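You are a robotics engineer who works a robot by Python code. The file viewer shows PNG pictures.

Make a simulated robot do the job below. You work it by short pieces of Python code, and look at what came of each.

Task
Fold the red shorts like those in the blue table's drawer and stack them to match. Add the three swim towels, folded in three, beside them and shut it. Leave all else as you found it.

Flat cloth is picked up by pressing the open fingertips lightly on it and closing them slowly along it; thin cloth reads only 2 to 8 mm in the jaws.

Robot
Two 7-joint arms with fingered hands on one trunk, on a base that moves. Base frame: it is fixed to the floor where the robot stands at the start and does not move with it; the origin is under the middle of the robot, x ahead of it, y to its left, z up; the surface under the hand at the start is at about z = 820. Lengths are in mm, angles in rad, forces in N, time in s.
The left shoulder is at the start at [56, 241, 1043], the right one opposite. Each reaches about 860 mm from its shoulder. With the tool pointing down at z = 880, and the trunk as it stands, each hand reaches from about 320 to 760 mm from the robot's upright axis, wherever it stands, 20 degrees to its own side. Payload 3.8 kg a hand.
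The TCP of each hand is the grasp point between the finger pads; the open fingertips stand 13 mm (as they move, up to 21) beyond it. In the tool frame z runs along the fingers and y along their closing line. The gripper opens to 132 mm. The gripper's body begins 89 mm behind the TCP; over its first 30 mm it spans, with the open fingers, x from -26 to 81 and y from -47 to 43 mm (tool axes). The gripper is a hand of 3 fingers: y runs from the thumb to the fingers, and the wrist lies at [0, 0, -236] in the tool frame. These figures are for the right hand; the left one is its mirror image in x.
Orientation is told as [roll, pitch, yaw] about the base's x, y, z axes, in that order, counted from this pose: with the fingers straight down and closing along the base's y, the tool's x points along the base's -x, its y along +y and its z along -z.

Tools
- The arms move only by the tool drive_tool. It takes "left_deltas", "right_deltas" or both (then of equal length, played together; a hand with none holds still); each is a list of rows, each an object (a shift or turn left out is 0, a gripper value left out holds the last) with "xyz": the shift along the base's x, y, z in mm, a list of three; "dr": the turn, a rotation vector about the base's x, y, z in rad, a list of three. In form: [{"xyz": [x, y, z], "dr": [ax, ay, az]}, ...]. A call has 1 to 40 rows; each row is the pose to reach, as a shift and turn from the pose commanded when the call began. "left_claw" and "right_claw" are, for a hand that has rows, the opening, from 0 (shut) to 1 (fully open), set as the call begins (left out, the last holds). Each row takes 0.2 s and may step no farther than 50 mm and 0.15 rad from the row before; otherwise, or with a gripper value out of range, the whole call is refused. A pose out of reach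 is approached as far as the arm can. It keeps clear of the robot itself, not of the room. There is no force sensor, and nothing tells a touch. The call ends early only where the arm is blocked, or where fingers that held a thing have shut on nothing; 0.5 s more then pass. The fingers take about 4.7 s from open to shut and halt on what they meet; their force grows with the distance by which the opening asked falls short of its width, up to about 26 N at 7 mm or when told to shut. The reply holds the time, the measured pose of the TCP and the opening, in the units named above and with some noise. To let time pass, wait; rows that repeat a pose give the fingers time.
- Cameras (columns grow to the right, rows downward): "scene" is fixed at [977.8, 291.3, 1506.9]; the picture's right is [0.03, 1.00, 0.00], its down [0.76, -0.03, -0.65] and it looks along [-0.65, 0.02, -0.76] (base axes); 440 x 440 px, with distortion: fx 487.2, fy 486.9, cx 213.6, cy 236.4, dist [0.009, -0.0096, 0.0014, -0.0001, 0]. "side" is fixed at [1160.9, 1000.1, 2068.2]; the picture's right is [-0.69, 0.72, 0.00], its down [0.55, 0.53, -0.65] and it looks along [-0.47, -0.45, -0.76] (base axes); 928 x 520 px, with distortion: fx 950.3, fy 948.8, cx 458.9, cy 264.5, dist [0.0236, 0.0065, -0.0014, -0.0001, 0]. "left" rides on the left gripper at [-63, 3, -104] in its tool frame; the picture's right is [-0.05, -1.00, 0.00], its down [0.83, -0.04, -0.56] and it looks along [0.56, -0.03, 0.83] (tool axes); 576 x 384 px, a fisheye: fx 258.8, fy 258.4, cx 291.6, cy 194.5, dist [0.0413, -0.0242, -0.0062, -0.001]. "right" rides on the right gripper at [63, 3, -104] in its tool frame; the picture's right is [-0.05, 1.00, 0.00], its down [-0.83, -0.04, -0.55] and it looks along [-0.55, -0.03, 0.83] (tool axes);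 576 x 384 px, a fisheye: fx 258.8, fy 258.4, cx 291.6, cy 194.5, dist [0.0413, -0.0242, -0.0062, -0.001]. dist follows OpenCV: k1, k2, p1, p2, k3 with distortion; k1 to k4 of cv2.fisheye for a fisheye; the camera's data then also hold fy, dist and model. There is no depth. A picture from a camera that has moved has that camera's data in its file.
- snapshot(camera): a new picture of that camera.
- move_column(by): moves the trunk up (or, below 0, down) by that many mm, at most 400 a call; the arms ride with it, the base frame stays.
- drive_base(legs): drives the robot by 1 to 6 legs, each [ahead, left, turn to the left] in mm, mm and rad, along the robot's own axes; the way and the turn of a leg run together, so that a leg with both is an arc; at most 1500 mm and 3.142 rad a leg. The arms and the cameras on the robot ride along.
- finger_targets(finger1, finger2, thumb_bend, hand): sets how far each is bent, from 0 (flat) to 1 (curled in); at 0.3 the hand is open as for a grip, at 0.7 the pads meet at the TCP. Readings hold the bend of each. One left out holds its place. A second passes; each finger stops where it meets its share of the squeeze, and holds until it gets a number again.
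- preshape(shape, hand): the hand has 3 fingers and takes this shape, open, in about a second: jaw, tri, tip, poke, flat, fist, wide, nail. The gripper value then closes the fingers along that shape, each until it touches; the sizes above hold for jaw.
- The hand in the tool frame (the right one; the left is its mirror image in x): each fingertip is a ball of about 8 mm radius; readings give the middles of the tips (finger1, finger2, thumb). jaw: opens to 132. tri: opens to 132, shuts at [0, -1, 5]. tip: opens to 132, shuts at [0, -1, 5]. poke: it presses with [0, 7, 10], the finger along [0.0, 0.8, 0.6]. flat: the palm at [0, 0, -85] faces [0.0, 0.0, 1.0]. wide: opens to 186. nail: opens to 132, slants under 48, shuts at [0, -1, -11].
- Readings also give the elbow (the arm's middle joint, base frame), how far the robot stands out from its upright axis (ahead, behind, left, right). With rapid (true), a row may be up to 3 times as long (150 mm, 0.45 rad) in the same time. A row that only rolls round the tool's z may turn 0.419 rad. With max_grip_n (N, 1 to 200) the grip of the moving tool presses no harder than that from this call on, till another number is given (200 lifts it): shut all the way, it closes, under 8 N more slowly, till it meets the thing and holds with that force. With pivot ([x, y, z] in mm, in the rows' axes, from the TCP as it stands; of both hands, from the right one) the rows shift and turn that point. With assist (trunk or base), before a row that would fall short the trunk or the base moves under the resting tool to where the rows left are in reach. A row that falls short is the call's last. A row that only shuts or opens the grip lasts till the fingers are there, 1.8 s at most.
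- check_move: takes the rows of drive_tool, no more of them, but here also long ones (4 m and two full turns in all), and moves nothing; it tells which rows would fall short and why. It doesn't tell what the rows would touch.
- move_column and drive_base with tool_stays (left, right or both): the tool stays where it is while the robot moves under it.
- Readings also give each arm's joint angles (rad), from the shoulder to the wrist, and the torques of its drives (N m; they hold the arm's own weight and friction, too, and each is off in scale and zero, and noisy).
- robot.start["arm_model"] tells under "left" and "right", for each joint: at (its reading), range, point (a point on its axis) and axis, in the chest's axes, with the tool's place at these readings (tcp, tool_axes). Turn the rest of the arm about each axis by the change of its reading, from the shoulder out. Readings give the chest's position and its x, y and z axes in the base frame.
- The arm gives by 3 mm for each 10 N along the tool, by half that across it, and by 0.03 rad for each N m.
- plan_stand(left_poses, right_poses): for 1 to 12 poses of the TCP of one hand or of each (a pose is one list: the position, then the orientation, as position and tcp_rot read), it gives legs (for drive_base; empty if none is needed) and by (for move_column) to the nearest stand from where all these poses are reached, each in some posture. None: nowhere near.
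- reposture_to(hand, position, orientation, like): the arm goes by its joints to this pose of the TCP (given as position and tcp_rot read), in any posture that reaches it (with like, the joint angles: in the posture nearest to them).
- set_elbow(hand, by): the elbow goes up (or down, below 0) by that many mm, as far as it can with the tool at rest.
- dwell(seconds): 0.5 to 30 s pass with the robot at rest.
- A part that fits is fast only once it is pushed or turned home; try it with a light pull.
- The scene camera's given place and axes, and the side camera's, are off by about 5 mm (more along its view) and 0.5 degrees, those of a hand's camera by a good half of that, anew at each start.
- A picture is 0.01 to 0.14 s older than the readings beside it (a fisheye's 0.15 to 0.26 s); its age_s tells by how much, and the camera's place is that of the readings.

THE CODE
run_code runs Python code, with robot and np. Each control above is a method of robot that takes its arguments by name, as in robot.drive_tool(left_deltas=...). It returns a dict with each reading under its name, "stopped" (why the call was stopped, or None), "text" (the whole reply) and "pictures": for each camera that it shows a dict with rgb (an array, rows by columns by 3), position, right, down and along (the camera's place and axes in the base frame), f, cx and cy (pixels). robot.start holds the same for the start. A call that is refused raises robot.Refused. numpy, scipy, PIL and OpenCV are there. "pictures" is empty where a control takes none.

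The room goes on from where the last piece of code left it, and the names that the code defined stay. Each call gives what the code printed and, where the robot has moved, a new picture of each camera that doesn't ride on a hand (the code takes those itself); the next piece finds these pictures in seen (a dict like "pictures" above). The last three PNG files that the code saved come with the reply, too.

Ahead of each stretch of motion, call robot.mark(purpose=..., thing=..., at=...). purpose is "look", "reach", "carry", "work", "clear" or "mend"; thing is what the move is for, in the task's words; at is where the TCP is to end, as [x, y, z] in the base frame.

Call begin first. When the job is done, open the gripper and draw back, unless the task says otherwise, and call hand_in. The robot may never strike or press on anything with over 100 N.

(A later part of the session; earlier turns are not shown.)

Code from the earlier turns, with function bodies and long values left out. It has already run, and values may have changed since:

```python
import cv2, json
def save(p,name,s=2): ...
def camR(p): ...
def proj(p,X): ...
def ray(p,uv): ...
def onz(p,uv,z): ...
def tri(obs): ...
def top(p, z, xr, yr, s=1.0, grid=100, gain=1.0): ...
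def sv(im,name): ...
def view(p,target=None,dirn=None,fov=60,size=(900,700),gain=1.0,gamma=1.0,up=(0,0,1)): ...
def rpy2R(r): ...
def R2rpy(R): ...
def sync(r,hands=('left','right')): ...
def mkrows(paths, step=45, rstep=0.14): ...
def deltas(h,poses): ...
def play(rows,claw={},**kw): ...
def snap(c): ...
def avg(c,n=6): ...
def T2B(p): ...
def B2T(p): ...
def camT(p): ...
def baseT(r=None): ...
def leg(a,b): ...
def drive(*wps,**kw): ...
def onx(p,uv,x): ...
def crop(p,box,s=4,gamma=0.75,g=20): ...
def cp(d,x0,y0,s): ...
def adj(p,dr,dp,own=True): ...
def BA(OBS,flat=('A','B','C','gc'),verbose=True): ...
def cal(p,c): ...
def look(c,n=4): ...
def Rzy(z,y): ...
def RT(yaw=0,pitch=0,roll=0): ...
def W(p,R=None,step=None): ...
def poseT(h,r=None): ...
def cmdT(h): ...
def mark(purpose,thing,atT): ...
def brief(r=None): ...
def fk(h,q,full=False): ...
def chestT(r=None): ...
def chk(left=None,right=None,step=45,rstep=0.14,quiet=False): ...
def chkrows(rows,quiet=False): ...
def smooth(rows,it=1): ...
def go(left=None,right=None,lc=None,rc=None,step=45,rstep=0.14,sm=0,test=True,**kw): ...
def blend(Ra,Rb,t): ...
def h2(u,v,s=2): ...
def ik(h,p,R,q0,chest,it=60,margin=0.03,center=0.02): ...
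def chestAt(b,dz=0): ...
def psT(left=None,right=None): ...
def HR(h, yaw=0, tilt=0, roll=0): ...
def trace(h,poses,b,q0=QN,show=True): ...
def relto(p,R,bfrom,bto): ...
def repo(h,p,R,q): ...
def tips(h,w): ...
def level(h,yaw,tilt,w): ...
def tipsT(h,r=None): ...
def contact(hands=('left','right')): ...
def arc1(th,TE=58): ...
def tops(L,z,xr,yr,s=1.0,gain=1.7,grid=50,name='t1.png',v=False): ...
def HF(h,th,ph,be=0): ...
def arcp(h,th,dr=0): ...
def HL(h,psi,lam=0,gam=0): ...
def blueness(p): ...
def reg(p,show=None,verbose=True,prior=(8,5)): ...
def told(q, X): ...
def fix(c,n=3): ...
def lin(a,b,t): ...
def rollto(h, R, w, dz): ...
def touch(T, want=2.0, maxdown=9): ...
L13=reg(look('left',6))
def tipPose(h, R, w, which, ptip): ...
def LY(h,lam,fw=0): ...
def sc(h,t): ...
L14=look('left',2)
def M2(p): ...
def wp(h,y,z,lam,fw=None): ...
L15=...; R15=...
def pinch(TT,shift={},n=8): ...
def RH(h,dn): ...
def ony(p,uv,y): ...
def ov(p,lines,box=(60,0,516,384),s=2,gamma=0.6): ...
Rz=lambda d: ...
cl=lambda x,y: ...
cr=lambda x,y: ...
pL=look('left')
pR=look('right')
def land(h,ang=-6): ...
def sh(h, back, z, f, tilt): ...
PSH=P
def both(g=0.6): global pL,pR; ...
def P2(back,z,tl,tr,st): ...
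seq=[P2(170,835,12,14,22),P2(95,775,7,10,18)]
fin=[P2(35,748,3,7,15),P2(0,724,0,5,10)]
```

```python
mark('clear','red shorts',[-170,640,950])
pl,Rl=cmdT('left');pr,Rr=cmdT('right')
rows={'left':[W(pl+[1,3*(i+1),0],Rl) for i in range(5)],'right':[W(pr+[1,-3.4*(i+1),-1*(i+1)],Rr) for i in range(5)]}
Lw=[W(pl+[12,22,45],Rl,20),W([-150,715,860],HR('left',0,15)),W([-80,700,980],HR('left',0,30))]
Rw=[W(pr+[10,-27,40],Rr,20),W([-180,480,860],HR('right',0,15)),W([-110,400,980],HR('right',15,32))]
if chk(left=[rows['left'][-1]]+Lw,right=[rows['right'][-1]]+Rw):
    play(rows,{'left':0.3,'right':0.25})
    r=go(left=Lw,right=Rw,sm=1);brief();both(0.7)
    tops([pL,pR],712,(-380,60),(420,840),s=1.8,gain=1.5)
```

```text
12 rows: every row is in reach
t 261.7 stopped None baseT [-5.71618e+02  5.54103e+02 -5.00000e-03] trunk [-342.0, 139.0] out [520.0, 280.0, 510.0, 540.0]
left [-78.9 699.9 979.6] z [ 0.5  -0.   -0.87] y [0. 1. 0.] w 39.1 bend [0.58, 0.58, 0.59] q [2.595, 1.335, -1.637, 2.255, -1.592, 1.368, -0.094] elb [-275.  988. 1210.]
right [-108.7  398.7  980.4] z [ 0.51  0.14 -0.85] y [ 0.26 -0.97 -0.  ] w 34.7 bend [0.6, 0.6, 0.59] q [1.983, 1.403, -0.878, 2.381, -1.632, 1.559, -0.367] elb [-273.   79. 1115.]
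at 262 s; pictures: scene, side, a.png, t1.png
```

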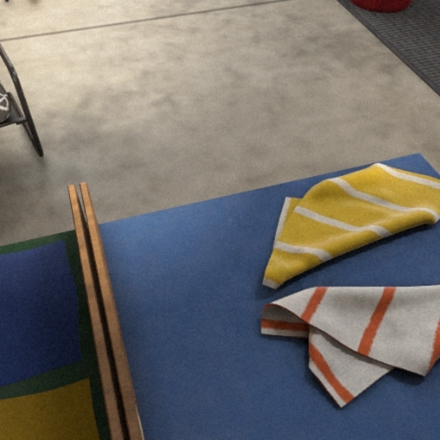

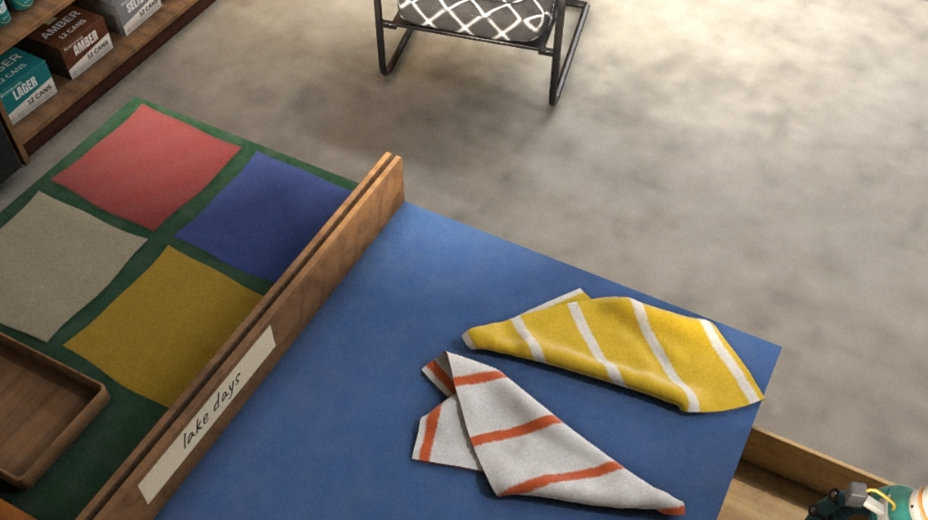

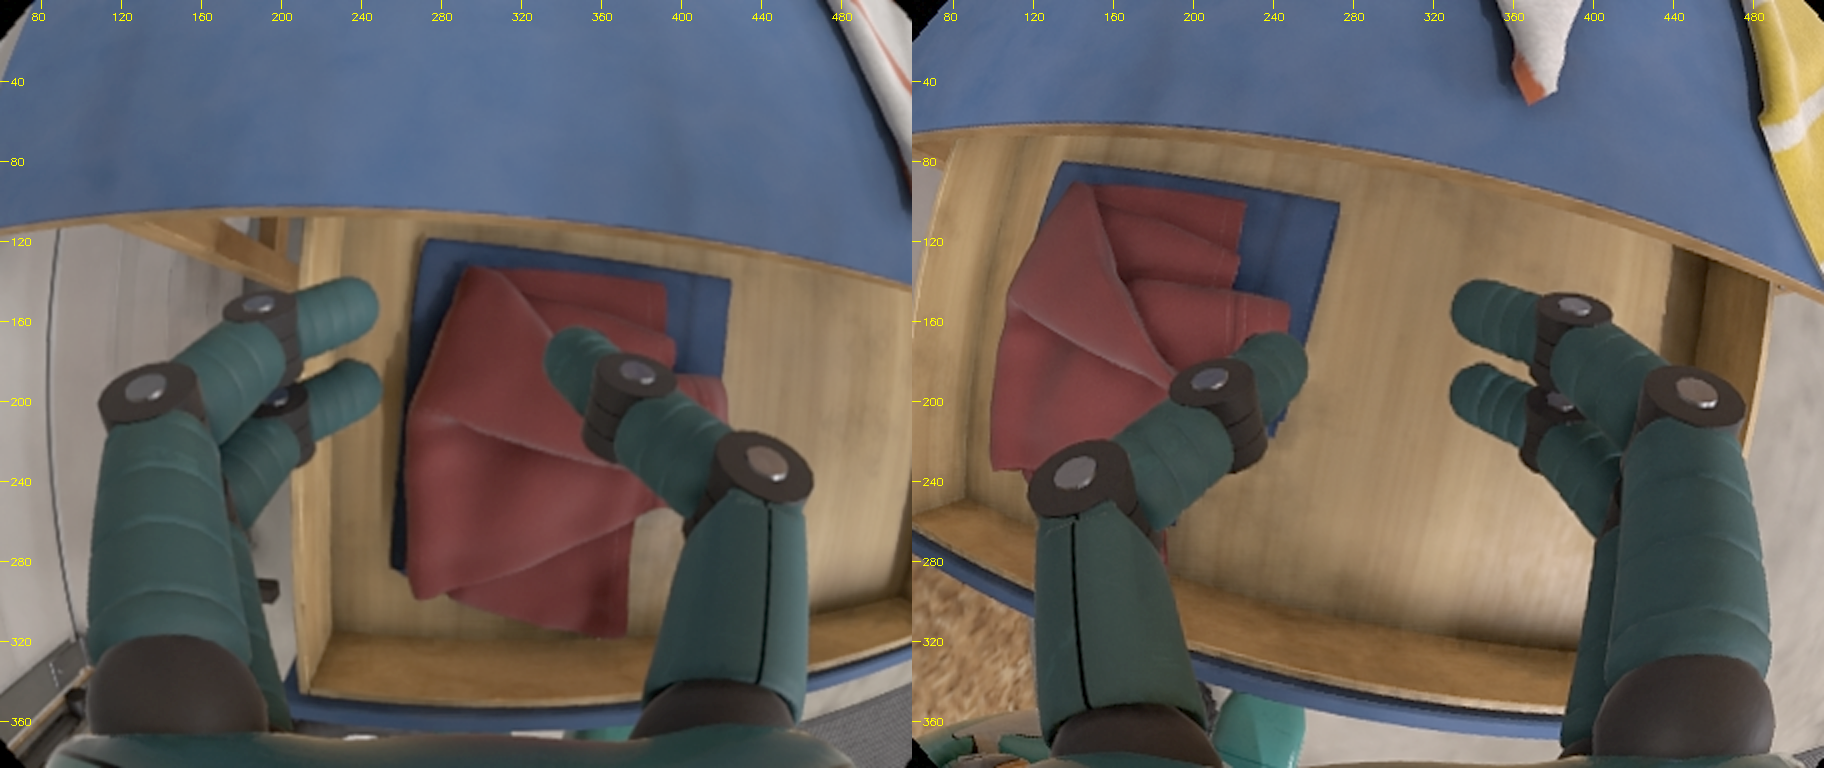

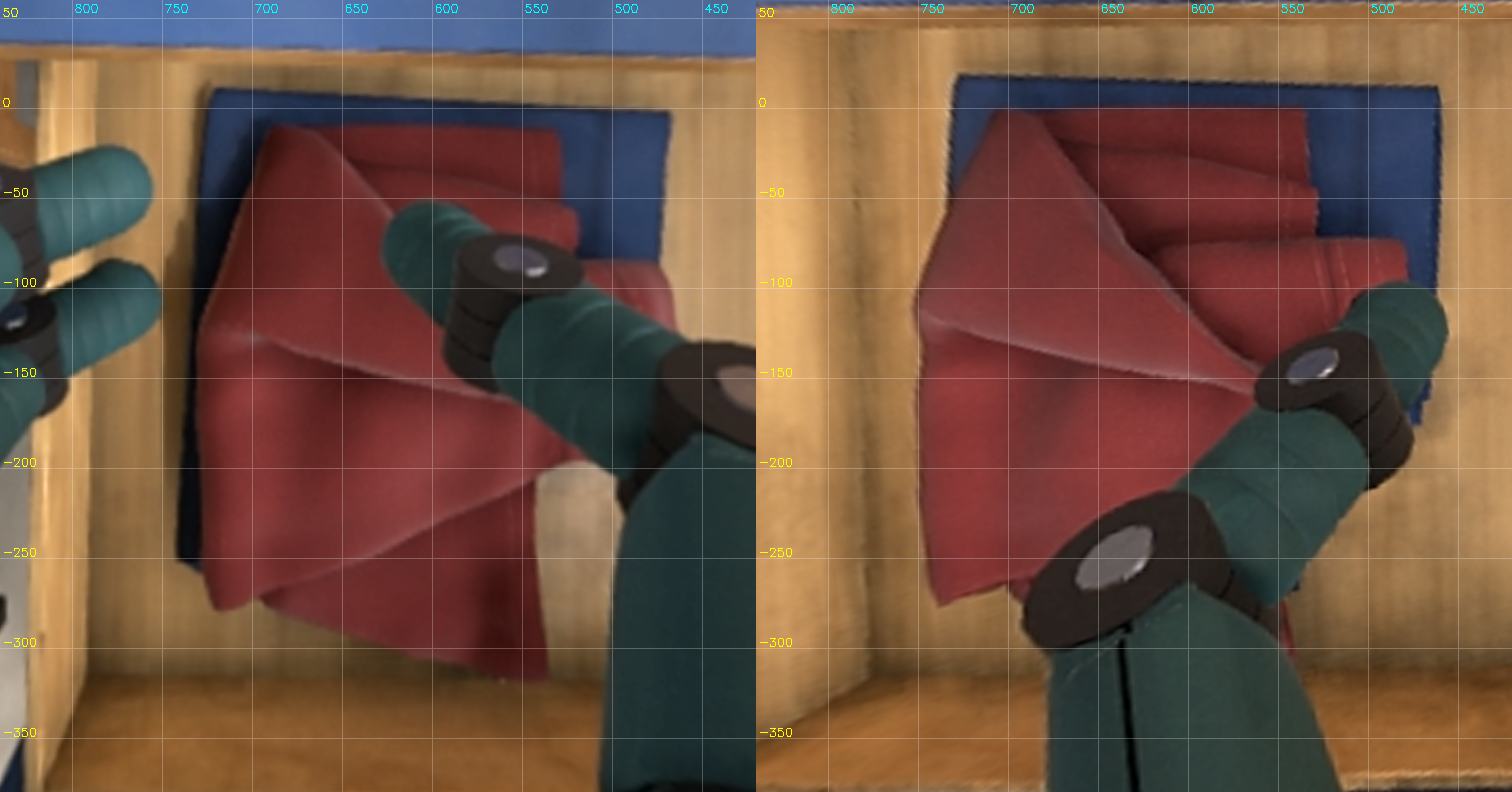

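```python
D3L,D3R=pL,pR
mark('mend','red shorts',[-150,490,740])
r=go(right=[W([-130,500,880],HR('right',0,28))],rc=0.55);brief();both(0.7)
D4R=pR
tops([pL,pR],725,(-330,40),(420,780),s=2.1,gain=1.7)
```

```text
t 263.2 stopped None baseT [-5.71618e+02  5.54103e+02 -5.00000e-03] trunk [-342.0, 139.0] out [520.0, 280.0, 510.0, 410.0]
left [-78.8 700.1 979.2] z [ 0.5   0.   -0.87] y [0. 1. 0.] w 39.1 bend [0.58, 0.58, 0.59] q [2.594, 1.333, -1.639, 2.257, -1.595, 1.368, -0.093] elb [-275.  987. 1210.]
right [-129.5  498.8  879.2] z [ 0.47 -0.   -0.88] y [ 0. -1.  0.] w 71.7 bend [0.48, 0.48, 0.48] q [2.032, 0.895, -1.203, 2.328, -1.901, 1.738, 0.269] elb [-175.  207. 1078.]
at 263 s; pictures: scene, side, a.png, t1.png
```

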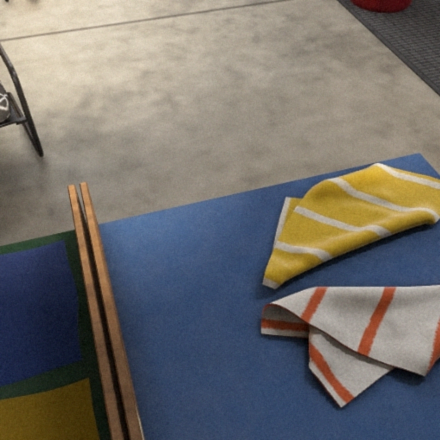

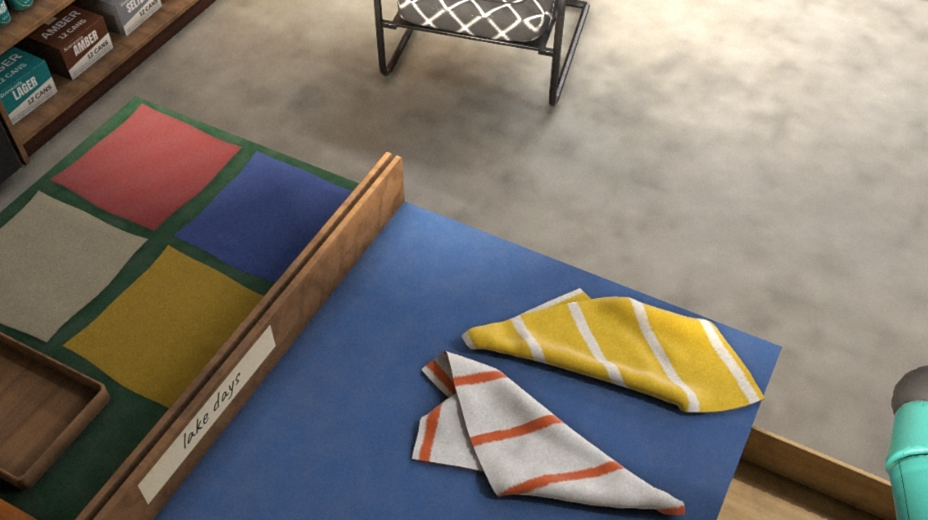

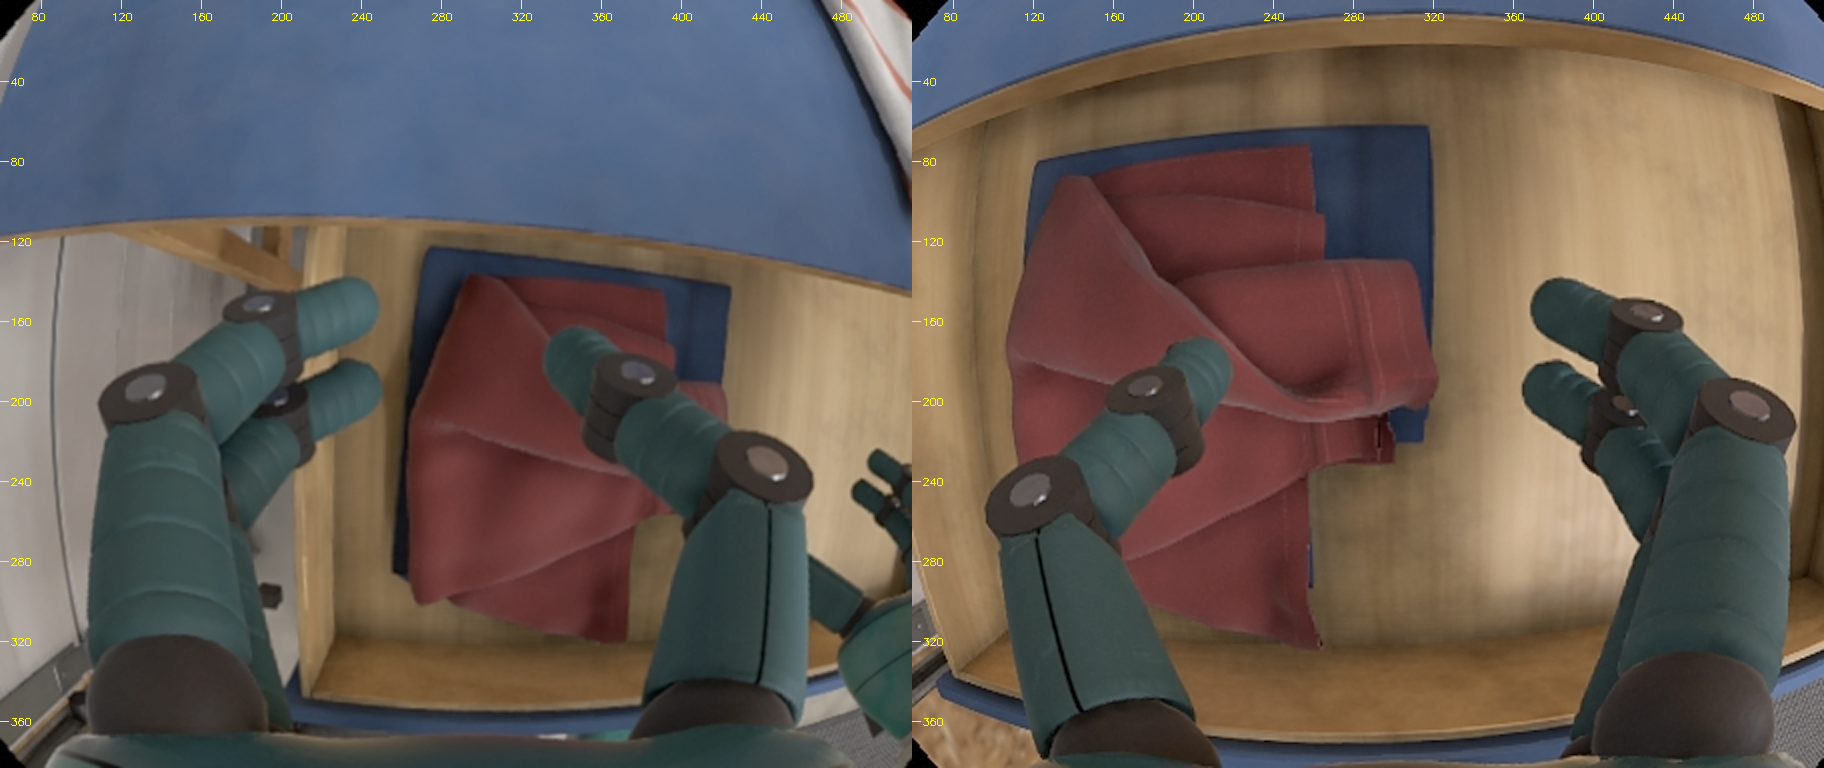

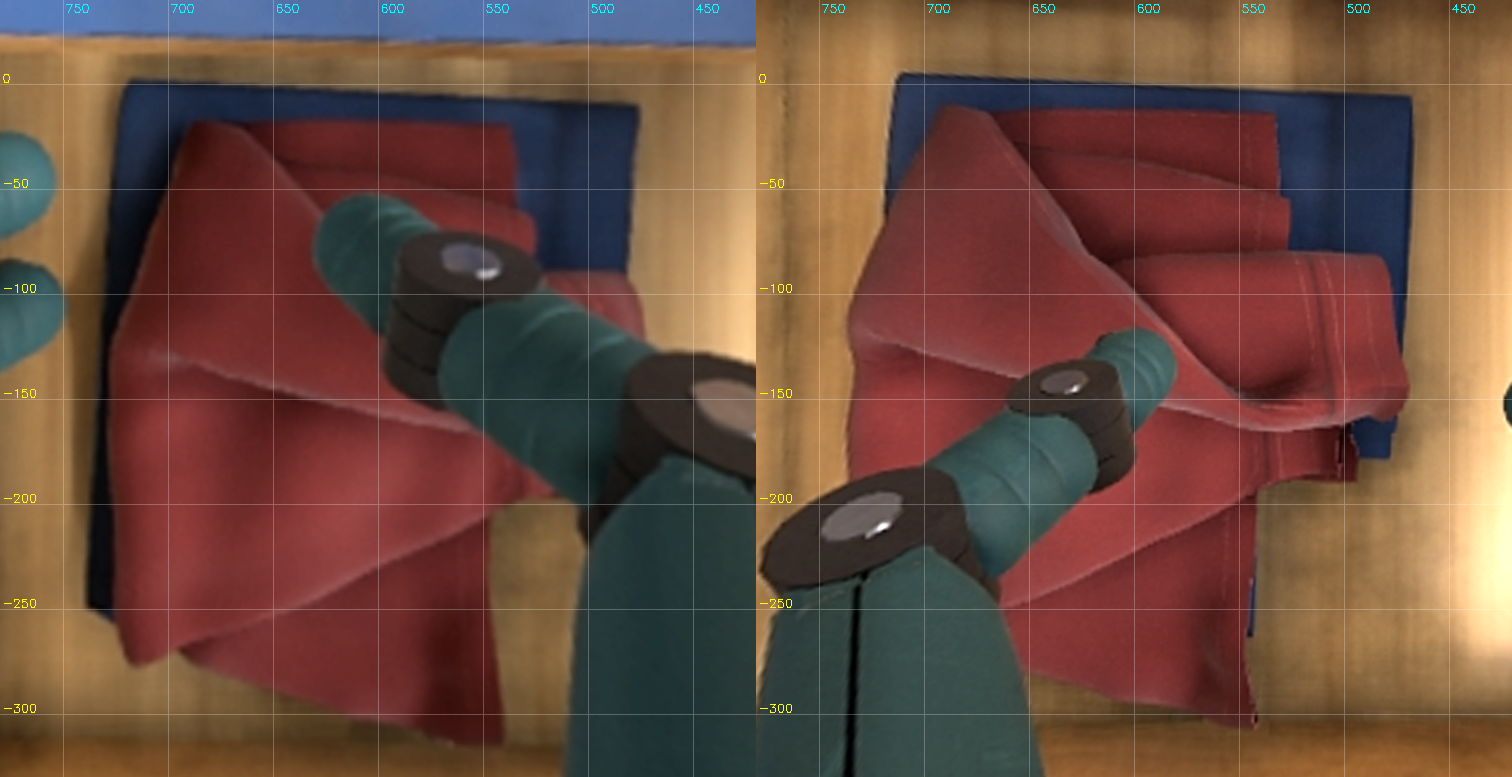

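```python
sv(np.hstack([crop(D4R,(170,50,350,250),5,0.55,20),cv2.resize(crop(D3R,(140,70,284,230),6,0.55,20),(900,1000))]),'a.png')
sv(np.hstack([crop(L15,(60,0,516,384),2,0.55,0),crop(R15,(60,0,516,384),2,0.55,0)]),'v1.png')
```

```text
at 263 s; pictures: a.png, v1.png
```

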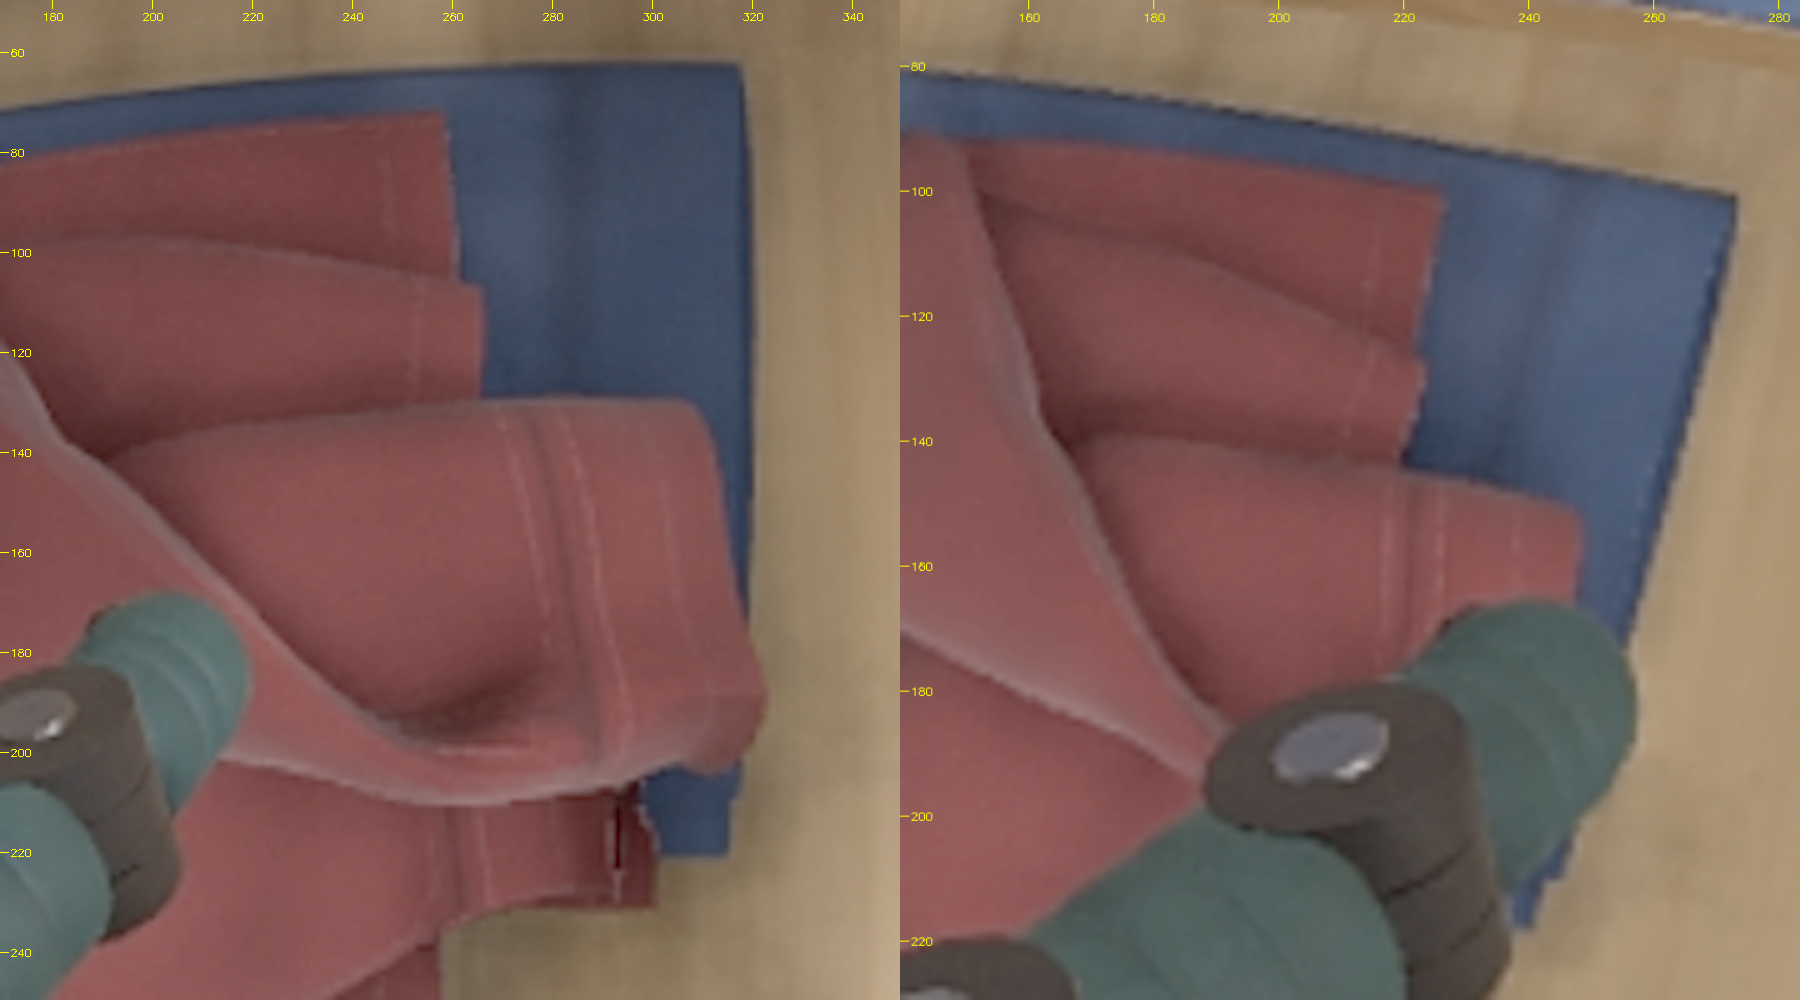

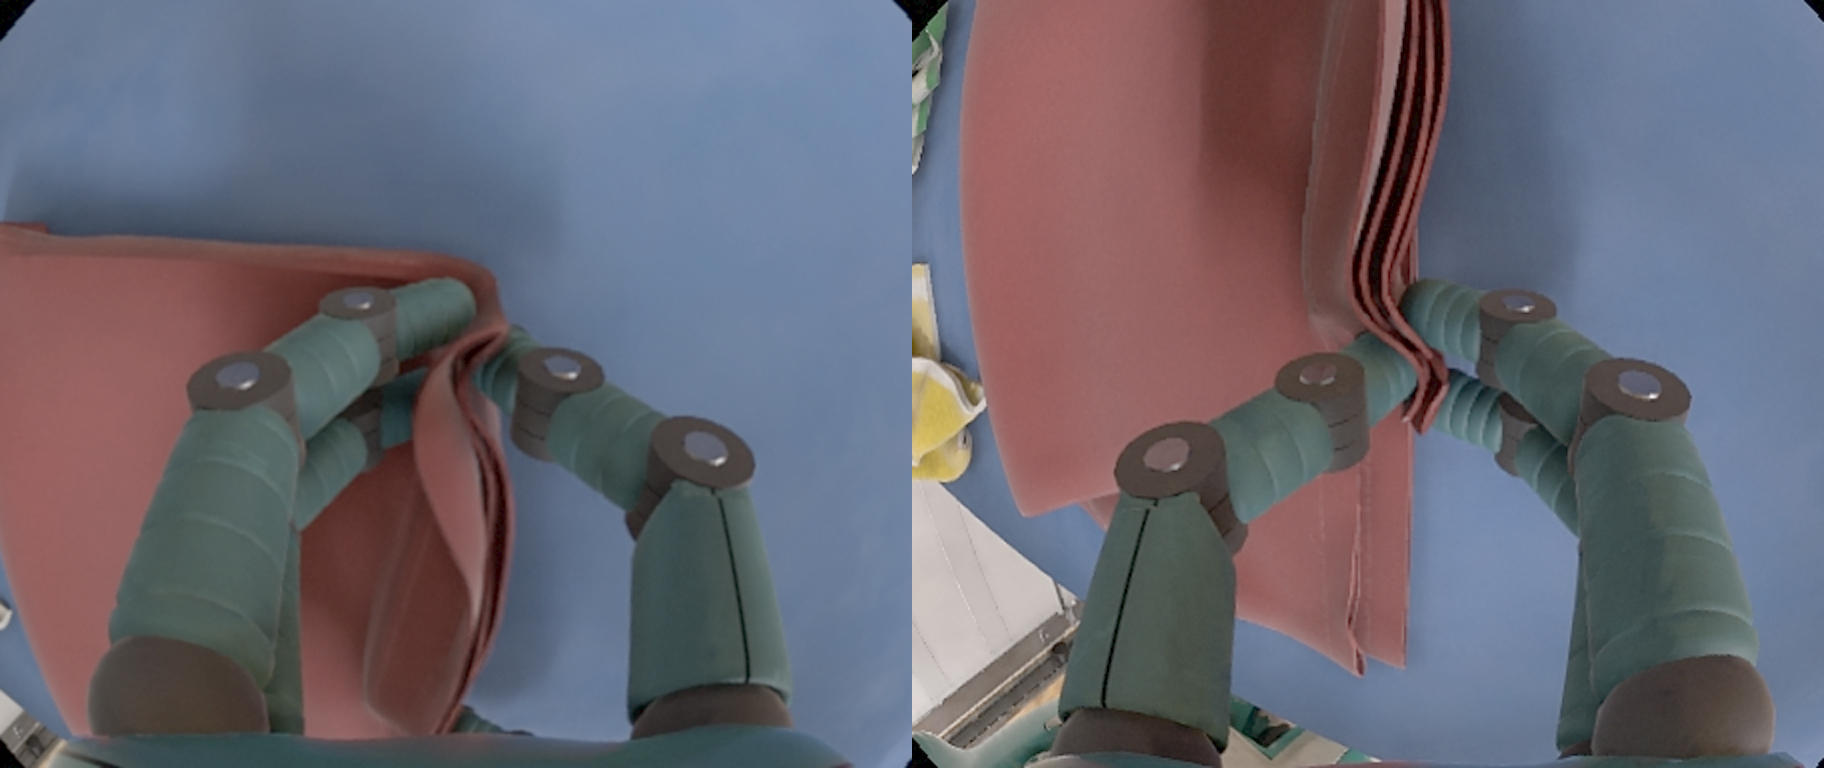

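```python
for nm,u1,u2 in (('up leg',(266,107),(223,128)),('low leg',(258,72),(226.5,101)),('sample',(317.5,62.5),(273,101)),('U fold end',(308,130),(248,151.5)),('U seam',(275,130),(222,145)),('sample waist front',(315,220.5),(240,218)),('junction',(188,141),(166,141))):
    X,e=tri([(D4R,u1),(D3R,u2)]);print(nm,X.round(),np.round(e[0],1))
for z in (715,725,735):
    print(z,[onz(D4R,u,z).round()[0,:2] for u in ((322,188),(313,204),(290,207),(262,210),(300,231))])
X,e=tri([(D4R,(262,210)),(D3L,cl(618,465))]);print(X,e)
X,e=tri([(D3R,cr(1012,300)),(D4R,cr(1008,352))]);print('ridge end',X,e)
sv(np.hstack([crop(L13,(60,0,516,384),2,0.55,0),crop(L14,(60,0,516,384),2,0.55,0)]),'v1.png')
```

```text
up leg [-48. 528. 712.] 3.3
low leg [ -0. 539. 698.] 3.2
sample [ 17. 466. 683.] 4.5
U fold end [-76. 482. 707.] 3.1
U seam [-77. 518. 730.] 3.9
sample waist front [-182.  476.  693.] 3.0
junction [-84. 616. 725.] 1.1
715 [array([-144.,  469.]), array([-162.,  480.]), array([-164.,  505.]), array([-166.,  536.]), array([-191.,  495.])]
725 [array([-143.,  470.]), array([-160.,  480.]), array([-162.,  505.]), array([-165.,  535.]), array([-189.,  495.])]
735 [array([-143.,  471.]), array([-159.,  481.]), array([-161.,  504.]), array([-163.,  533.]), array([-187.,  495.])]
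[-172.57213018  543.7263265   661.67640495] [1.825575948461841, 1.82557594846181]
ridge end [-116.04404677  762.09738005  691.93745346] [0.9207097312281268, 0.9207097312281035]
at 263 s; pictures: v1.png
```

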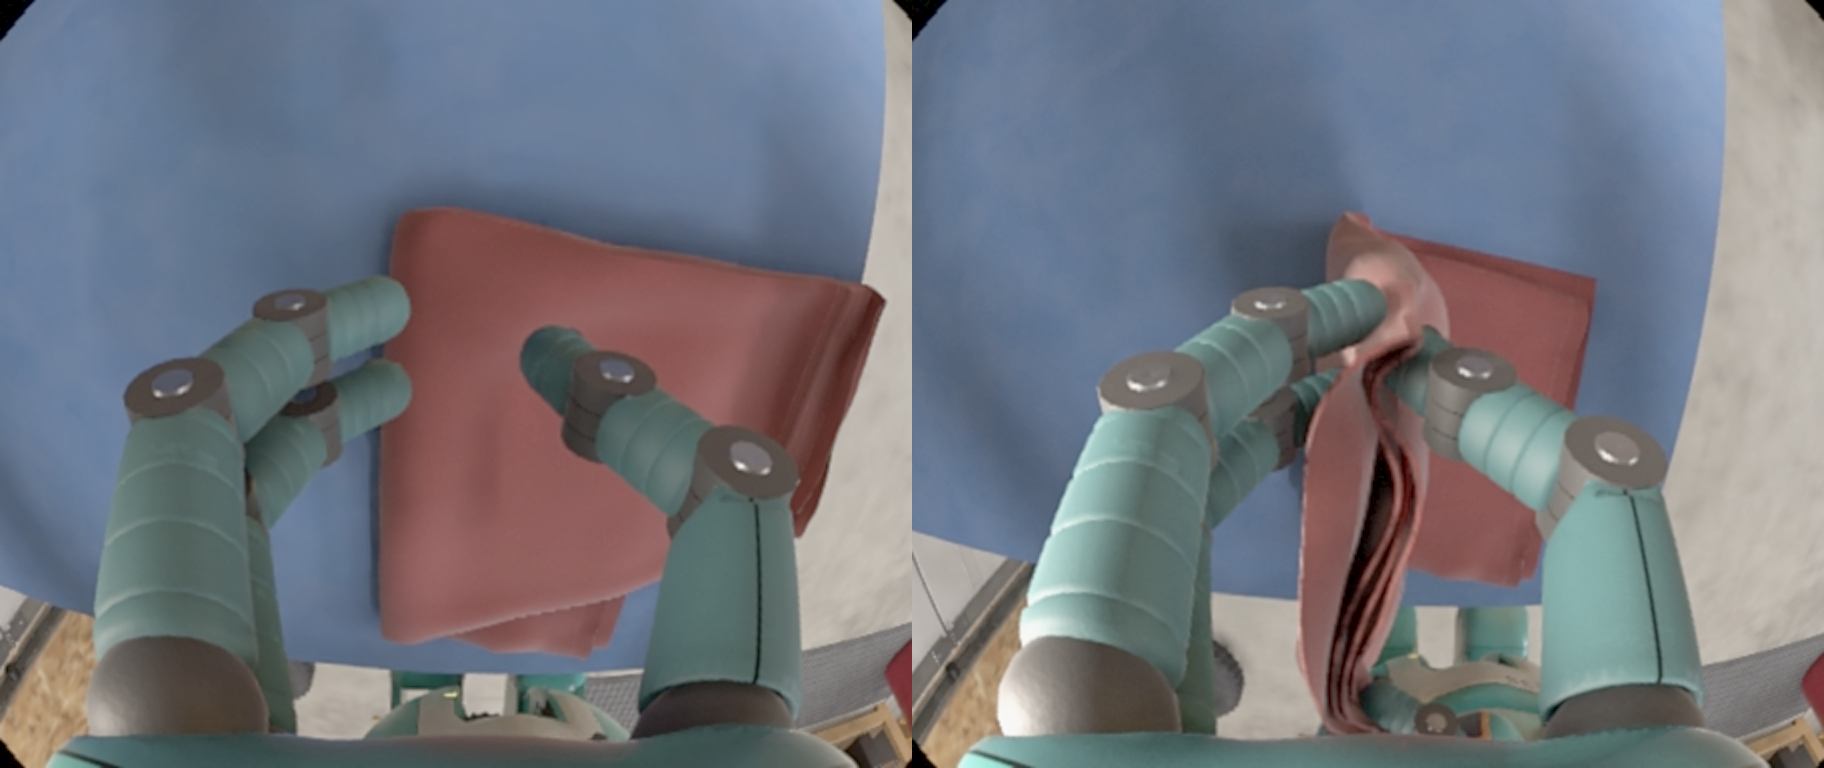

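```python
RR,zr=rollto('right',HR('right',0,24),32,0)
mark('mend','red shorts',[-58,536,720])
r=go(right=[W([-75,536,775],RR,30)],rc=32/132);brief();both(0.6)
D5R=pR
sv(np.hstack([crop(D5R,(180,40,400,260),4,0.55,20),cv2.resize(crop(pL,(300,100,460,260),5,0.55,20),(880,880))]),'v1.png')
```

```text
t 265.1 stopped None baseT [-5.71618e+02  5.54103e+02 -5.00000e-03] trunk [-342.0, 139.0] out [520.0, 280.0, 510.0, 340.0]
left [-78.9 700.  979.4] z [ 0.5  -0.   -0.87] y [0. 1. 0.] w 39.1 bend [0.58, 0.58, 0.59] q [2.594, 1.333, -1.639, 2.257, -1.593, 1.368, -0.093] elb [-275.  988. 1210.]
right [-74.1 535.  774.3] z [ 0.4  -0.13 -0.91] y [-0.05 -0.99  0.12] w 32.4 bend [0.6, 0.6, 0.6] q [1.927, 0.661, -1.389, 1.944, -2.077, 1.672, 0.157] elb [-159.  269. 1019.]
at 265 s; pictures: scene, side, a.png, v1.png
```

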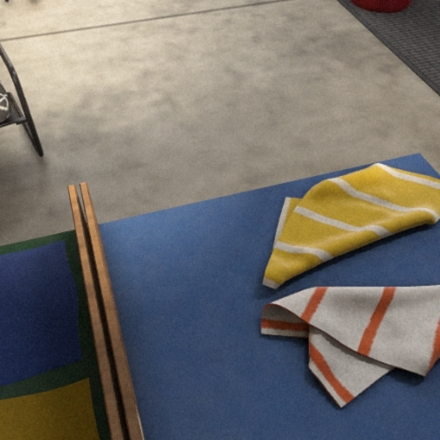

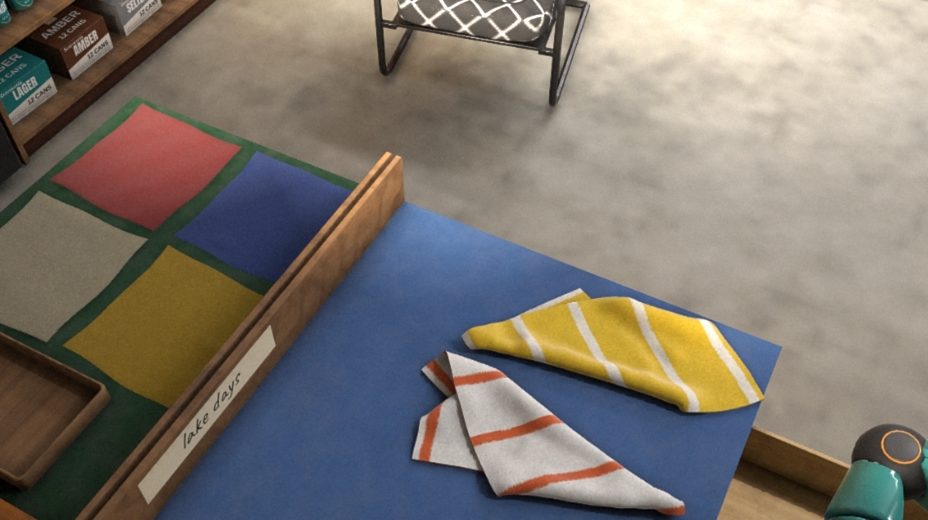

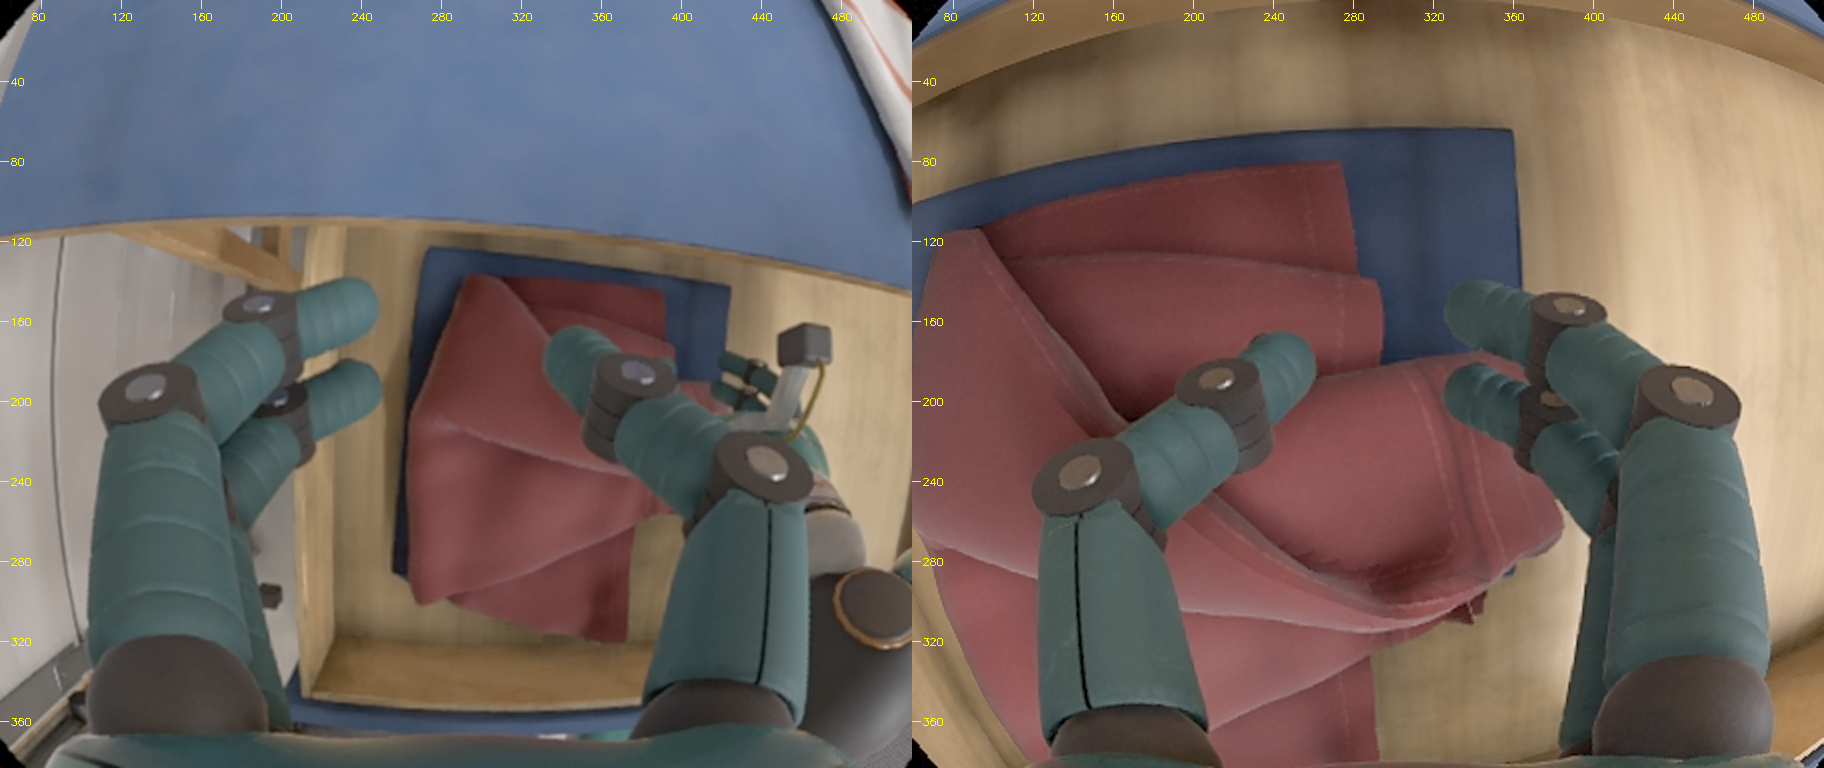

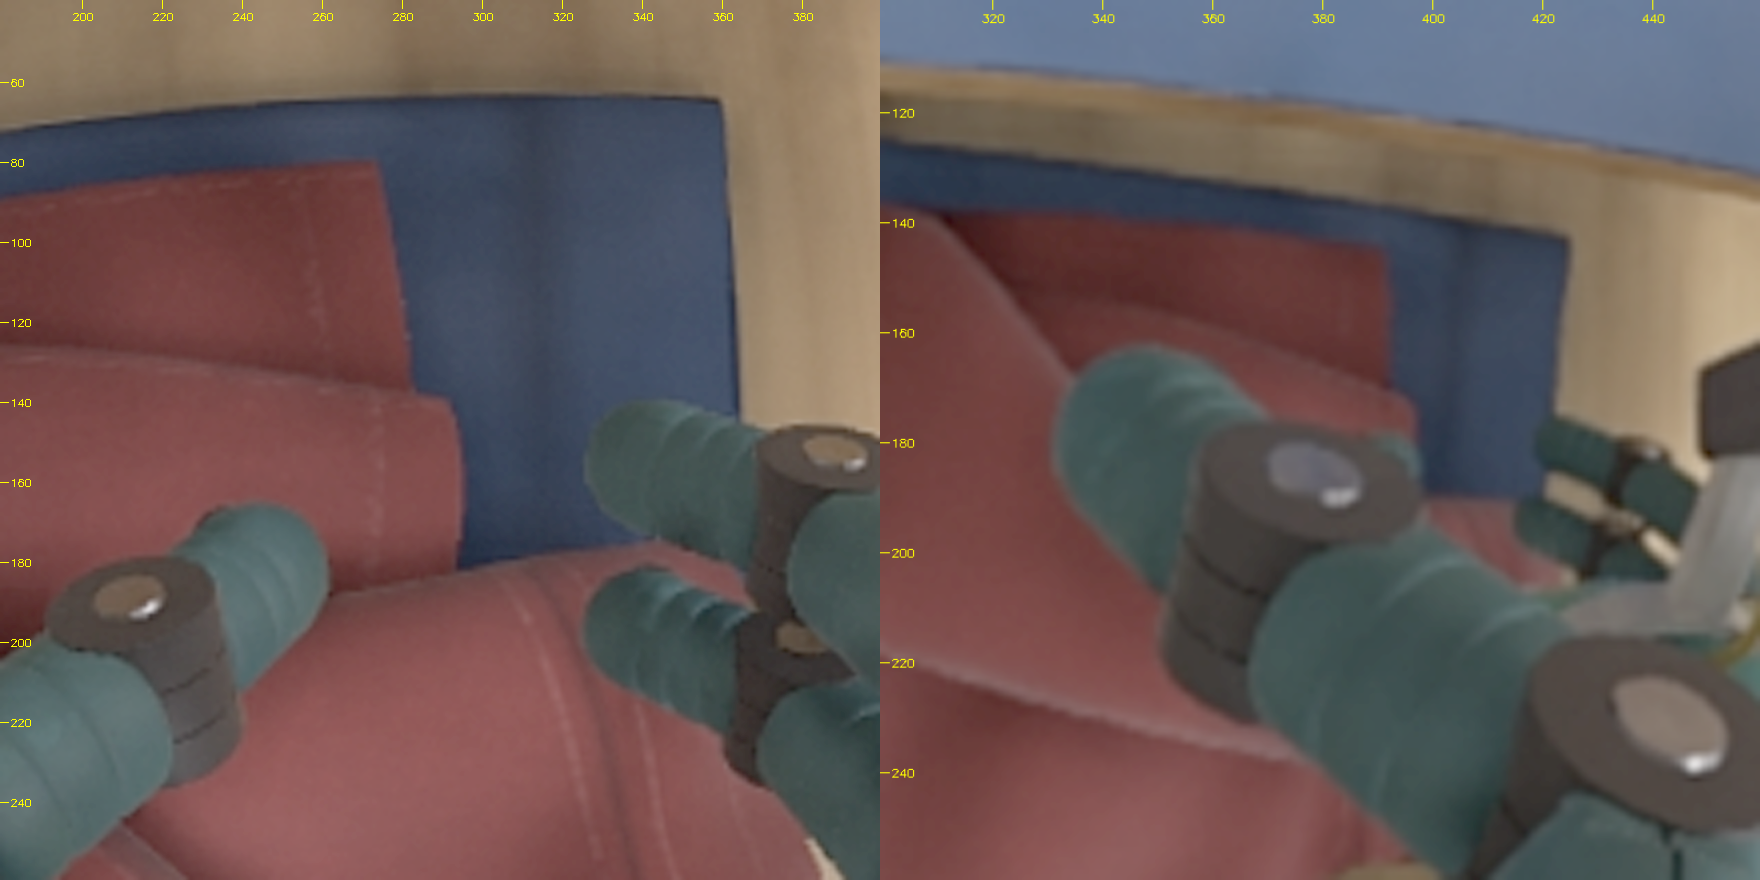

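```python
for nm,u1,u2 in (('up leg corner',(265.5,107),(291.5,139.5)),('up leg stitch',(252.5,106),(274,137.5)),('low leg',(258,72),(273.5,80)),('sample',(317.5,62.5),(359.5,64.5)),('U seam',(275,130),(312,180)),('waist corner',(322,188),(384.5,258)),('rim',(262,210),(294,315)),('seam at rim',(289,205),(344,291)),('waist front',(300,231),(340.5,312))):
    X,e=tri([(D4R,u1),(D5R,u2)]);print(nm,X.round(),np.round(e[0],1))
sv(np.hstack([crop(D5R,(200,200,400,340),4,0.55,20),cv2.resize(crop(D4R,(220,150,340,234),6,0.55,20),(800,560))]),'v1.png')
```

```text
up leg corner [-52. 527. 715.] 0.6
up leg stitch [-50. 540. 721.] 1.7
low leg [ -9. 535. 713.] 0.4
sample [  5. 466. 700.] 0.4
U seam [-80. 517. 723.] 0.5
waist corner [-142.  469.  729.] 1.6
rim [-163.  535.  746.] 3.9
seam at rim [-157.  504.  738.] 1.6
waist front [-193.  497.  712.] 2.0
at 265 s; pictures: v1.png
```

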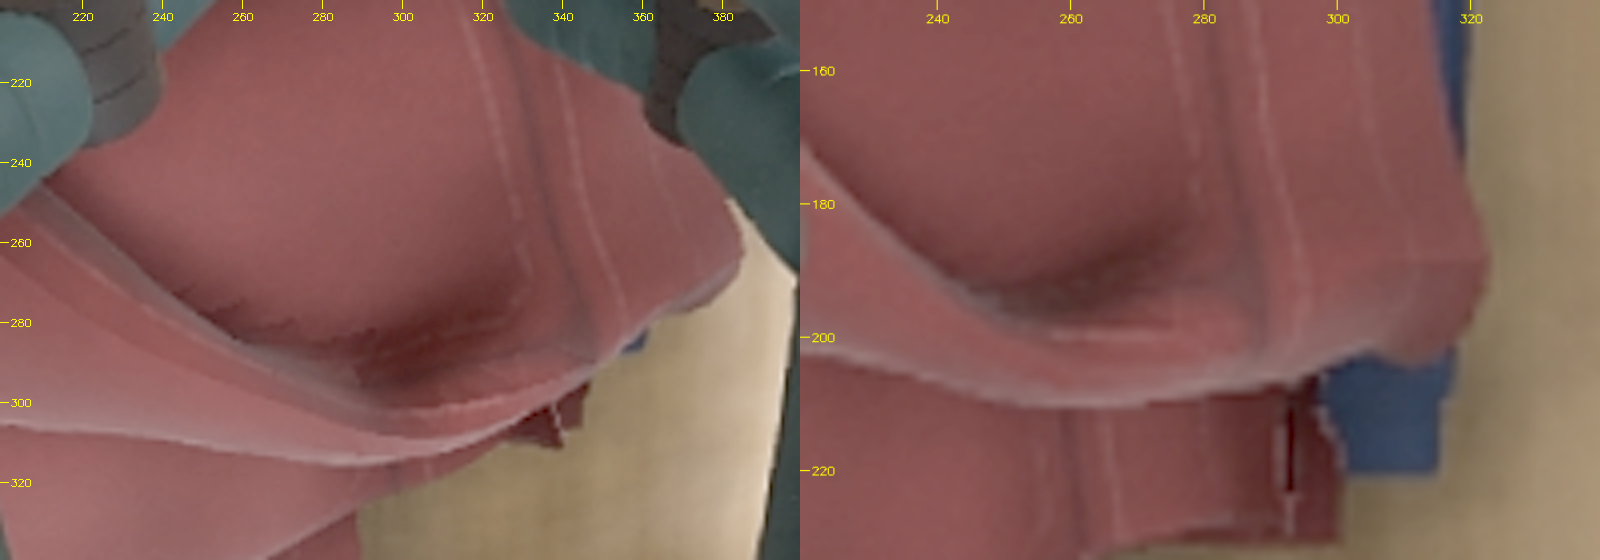

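```python
RR,zr=rollto('right',HR('right',0,20),28,-1)
TT={'right':[np.array([-58,545,712-zr.min()]),RR]}
mark('mend','red shorts',TT['right'][0])
r=go(right=[W(TT['right'][0]+[-3,0,18],RR,25),W(TT['right'][0],RR,10)],rc=28/132);contact(['right'])
pR=look('right');im1=crop(pR,(180,40,400,260),4,0.55,20)
pinch(TT,{'right':[0,4,0]},n=6);contact(['right'])
r=go(right=[W(TT['right'][0]+[5,4,14],HR('right',0,26),8)])
pR=look('right');pL=look('left')
sv(np.hstack([im1,crop(pR,(180,40,400,260),4,0.55,20)]),'a.png');sv(crop(pL,(280,100,460,260),5,0.55,20),'v1.png')
```

```text
right err [ 1.  -0.4 -0.4] rot [ 0.002 -0.002 -0.003] tipz [719.8 711.6 712.3] tips [[12.8, 21.9, 5.4], [-12.0, 22.3, 5.1], [0.0, -22.9, 4.4]] w 28.3 tau [11.08, 3.14, 7.62, 1.15, -0.46, 0.0, -0.05]
right err [ 0.8 -0.4  0.3] rot [ 0.002 -0.002 -0.003] tipz [717.2 709.3 714. ] tips [[11.3, 1.0, 6.4], [-12.1, 5.7, 6.7], [-0.4, -9.6, 4.5]] w 0.0 tau [11.18, 3.35, 8.08, 1.31, -0.24, -0.04, -0.03]
at 270 s; pictures: scene, side, a.png, v1.png
```

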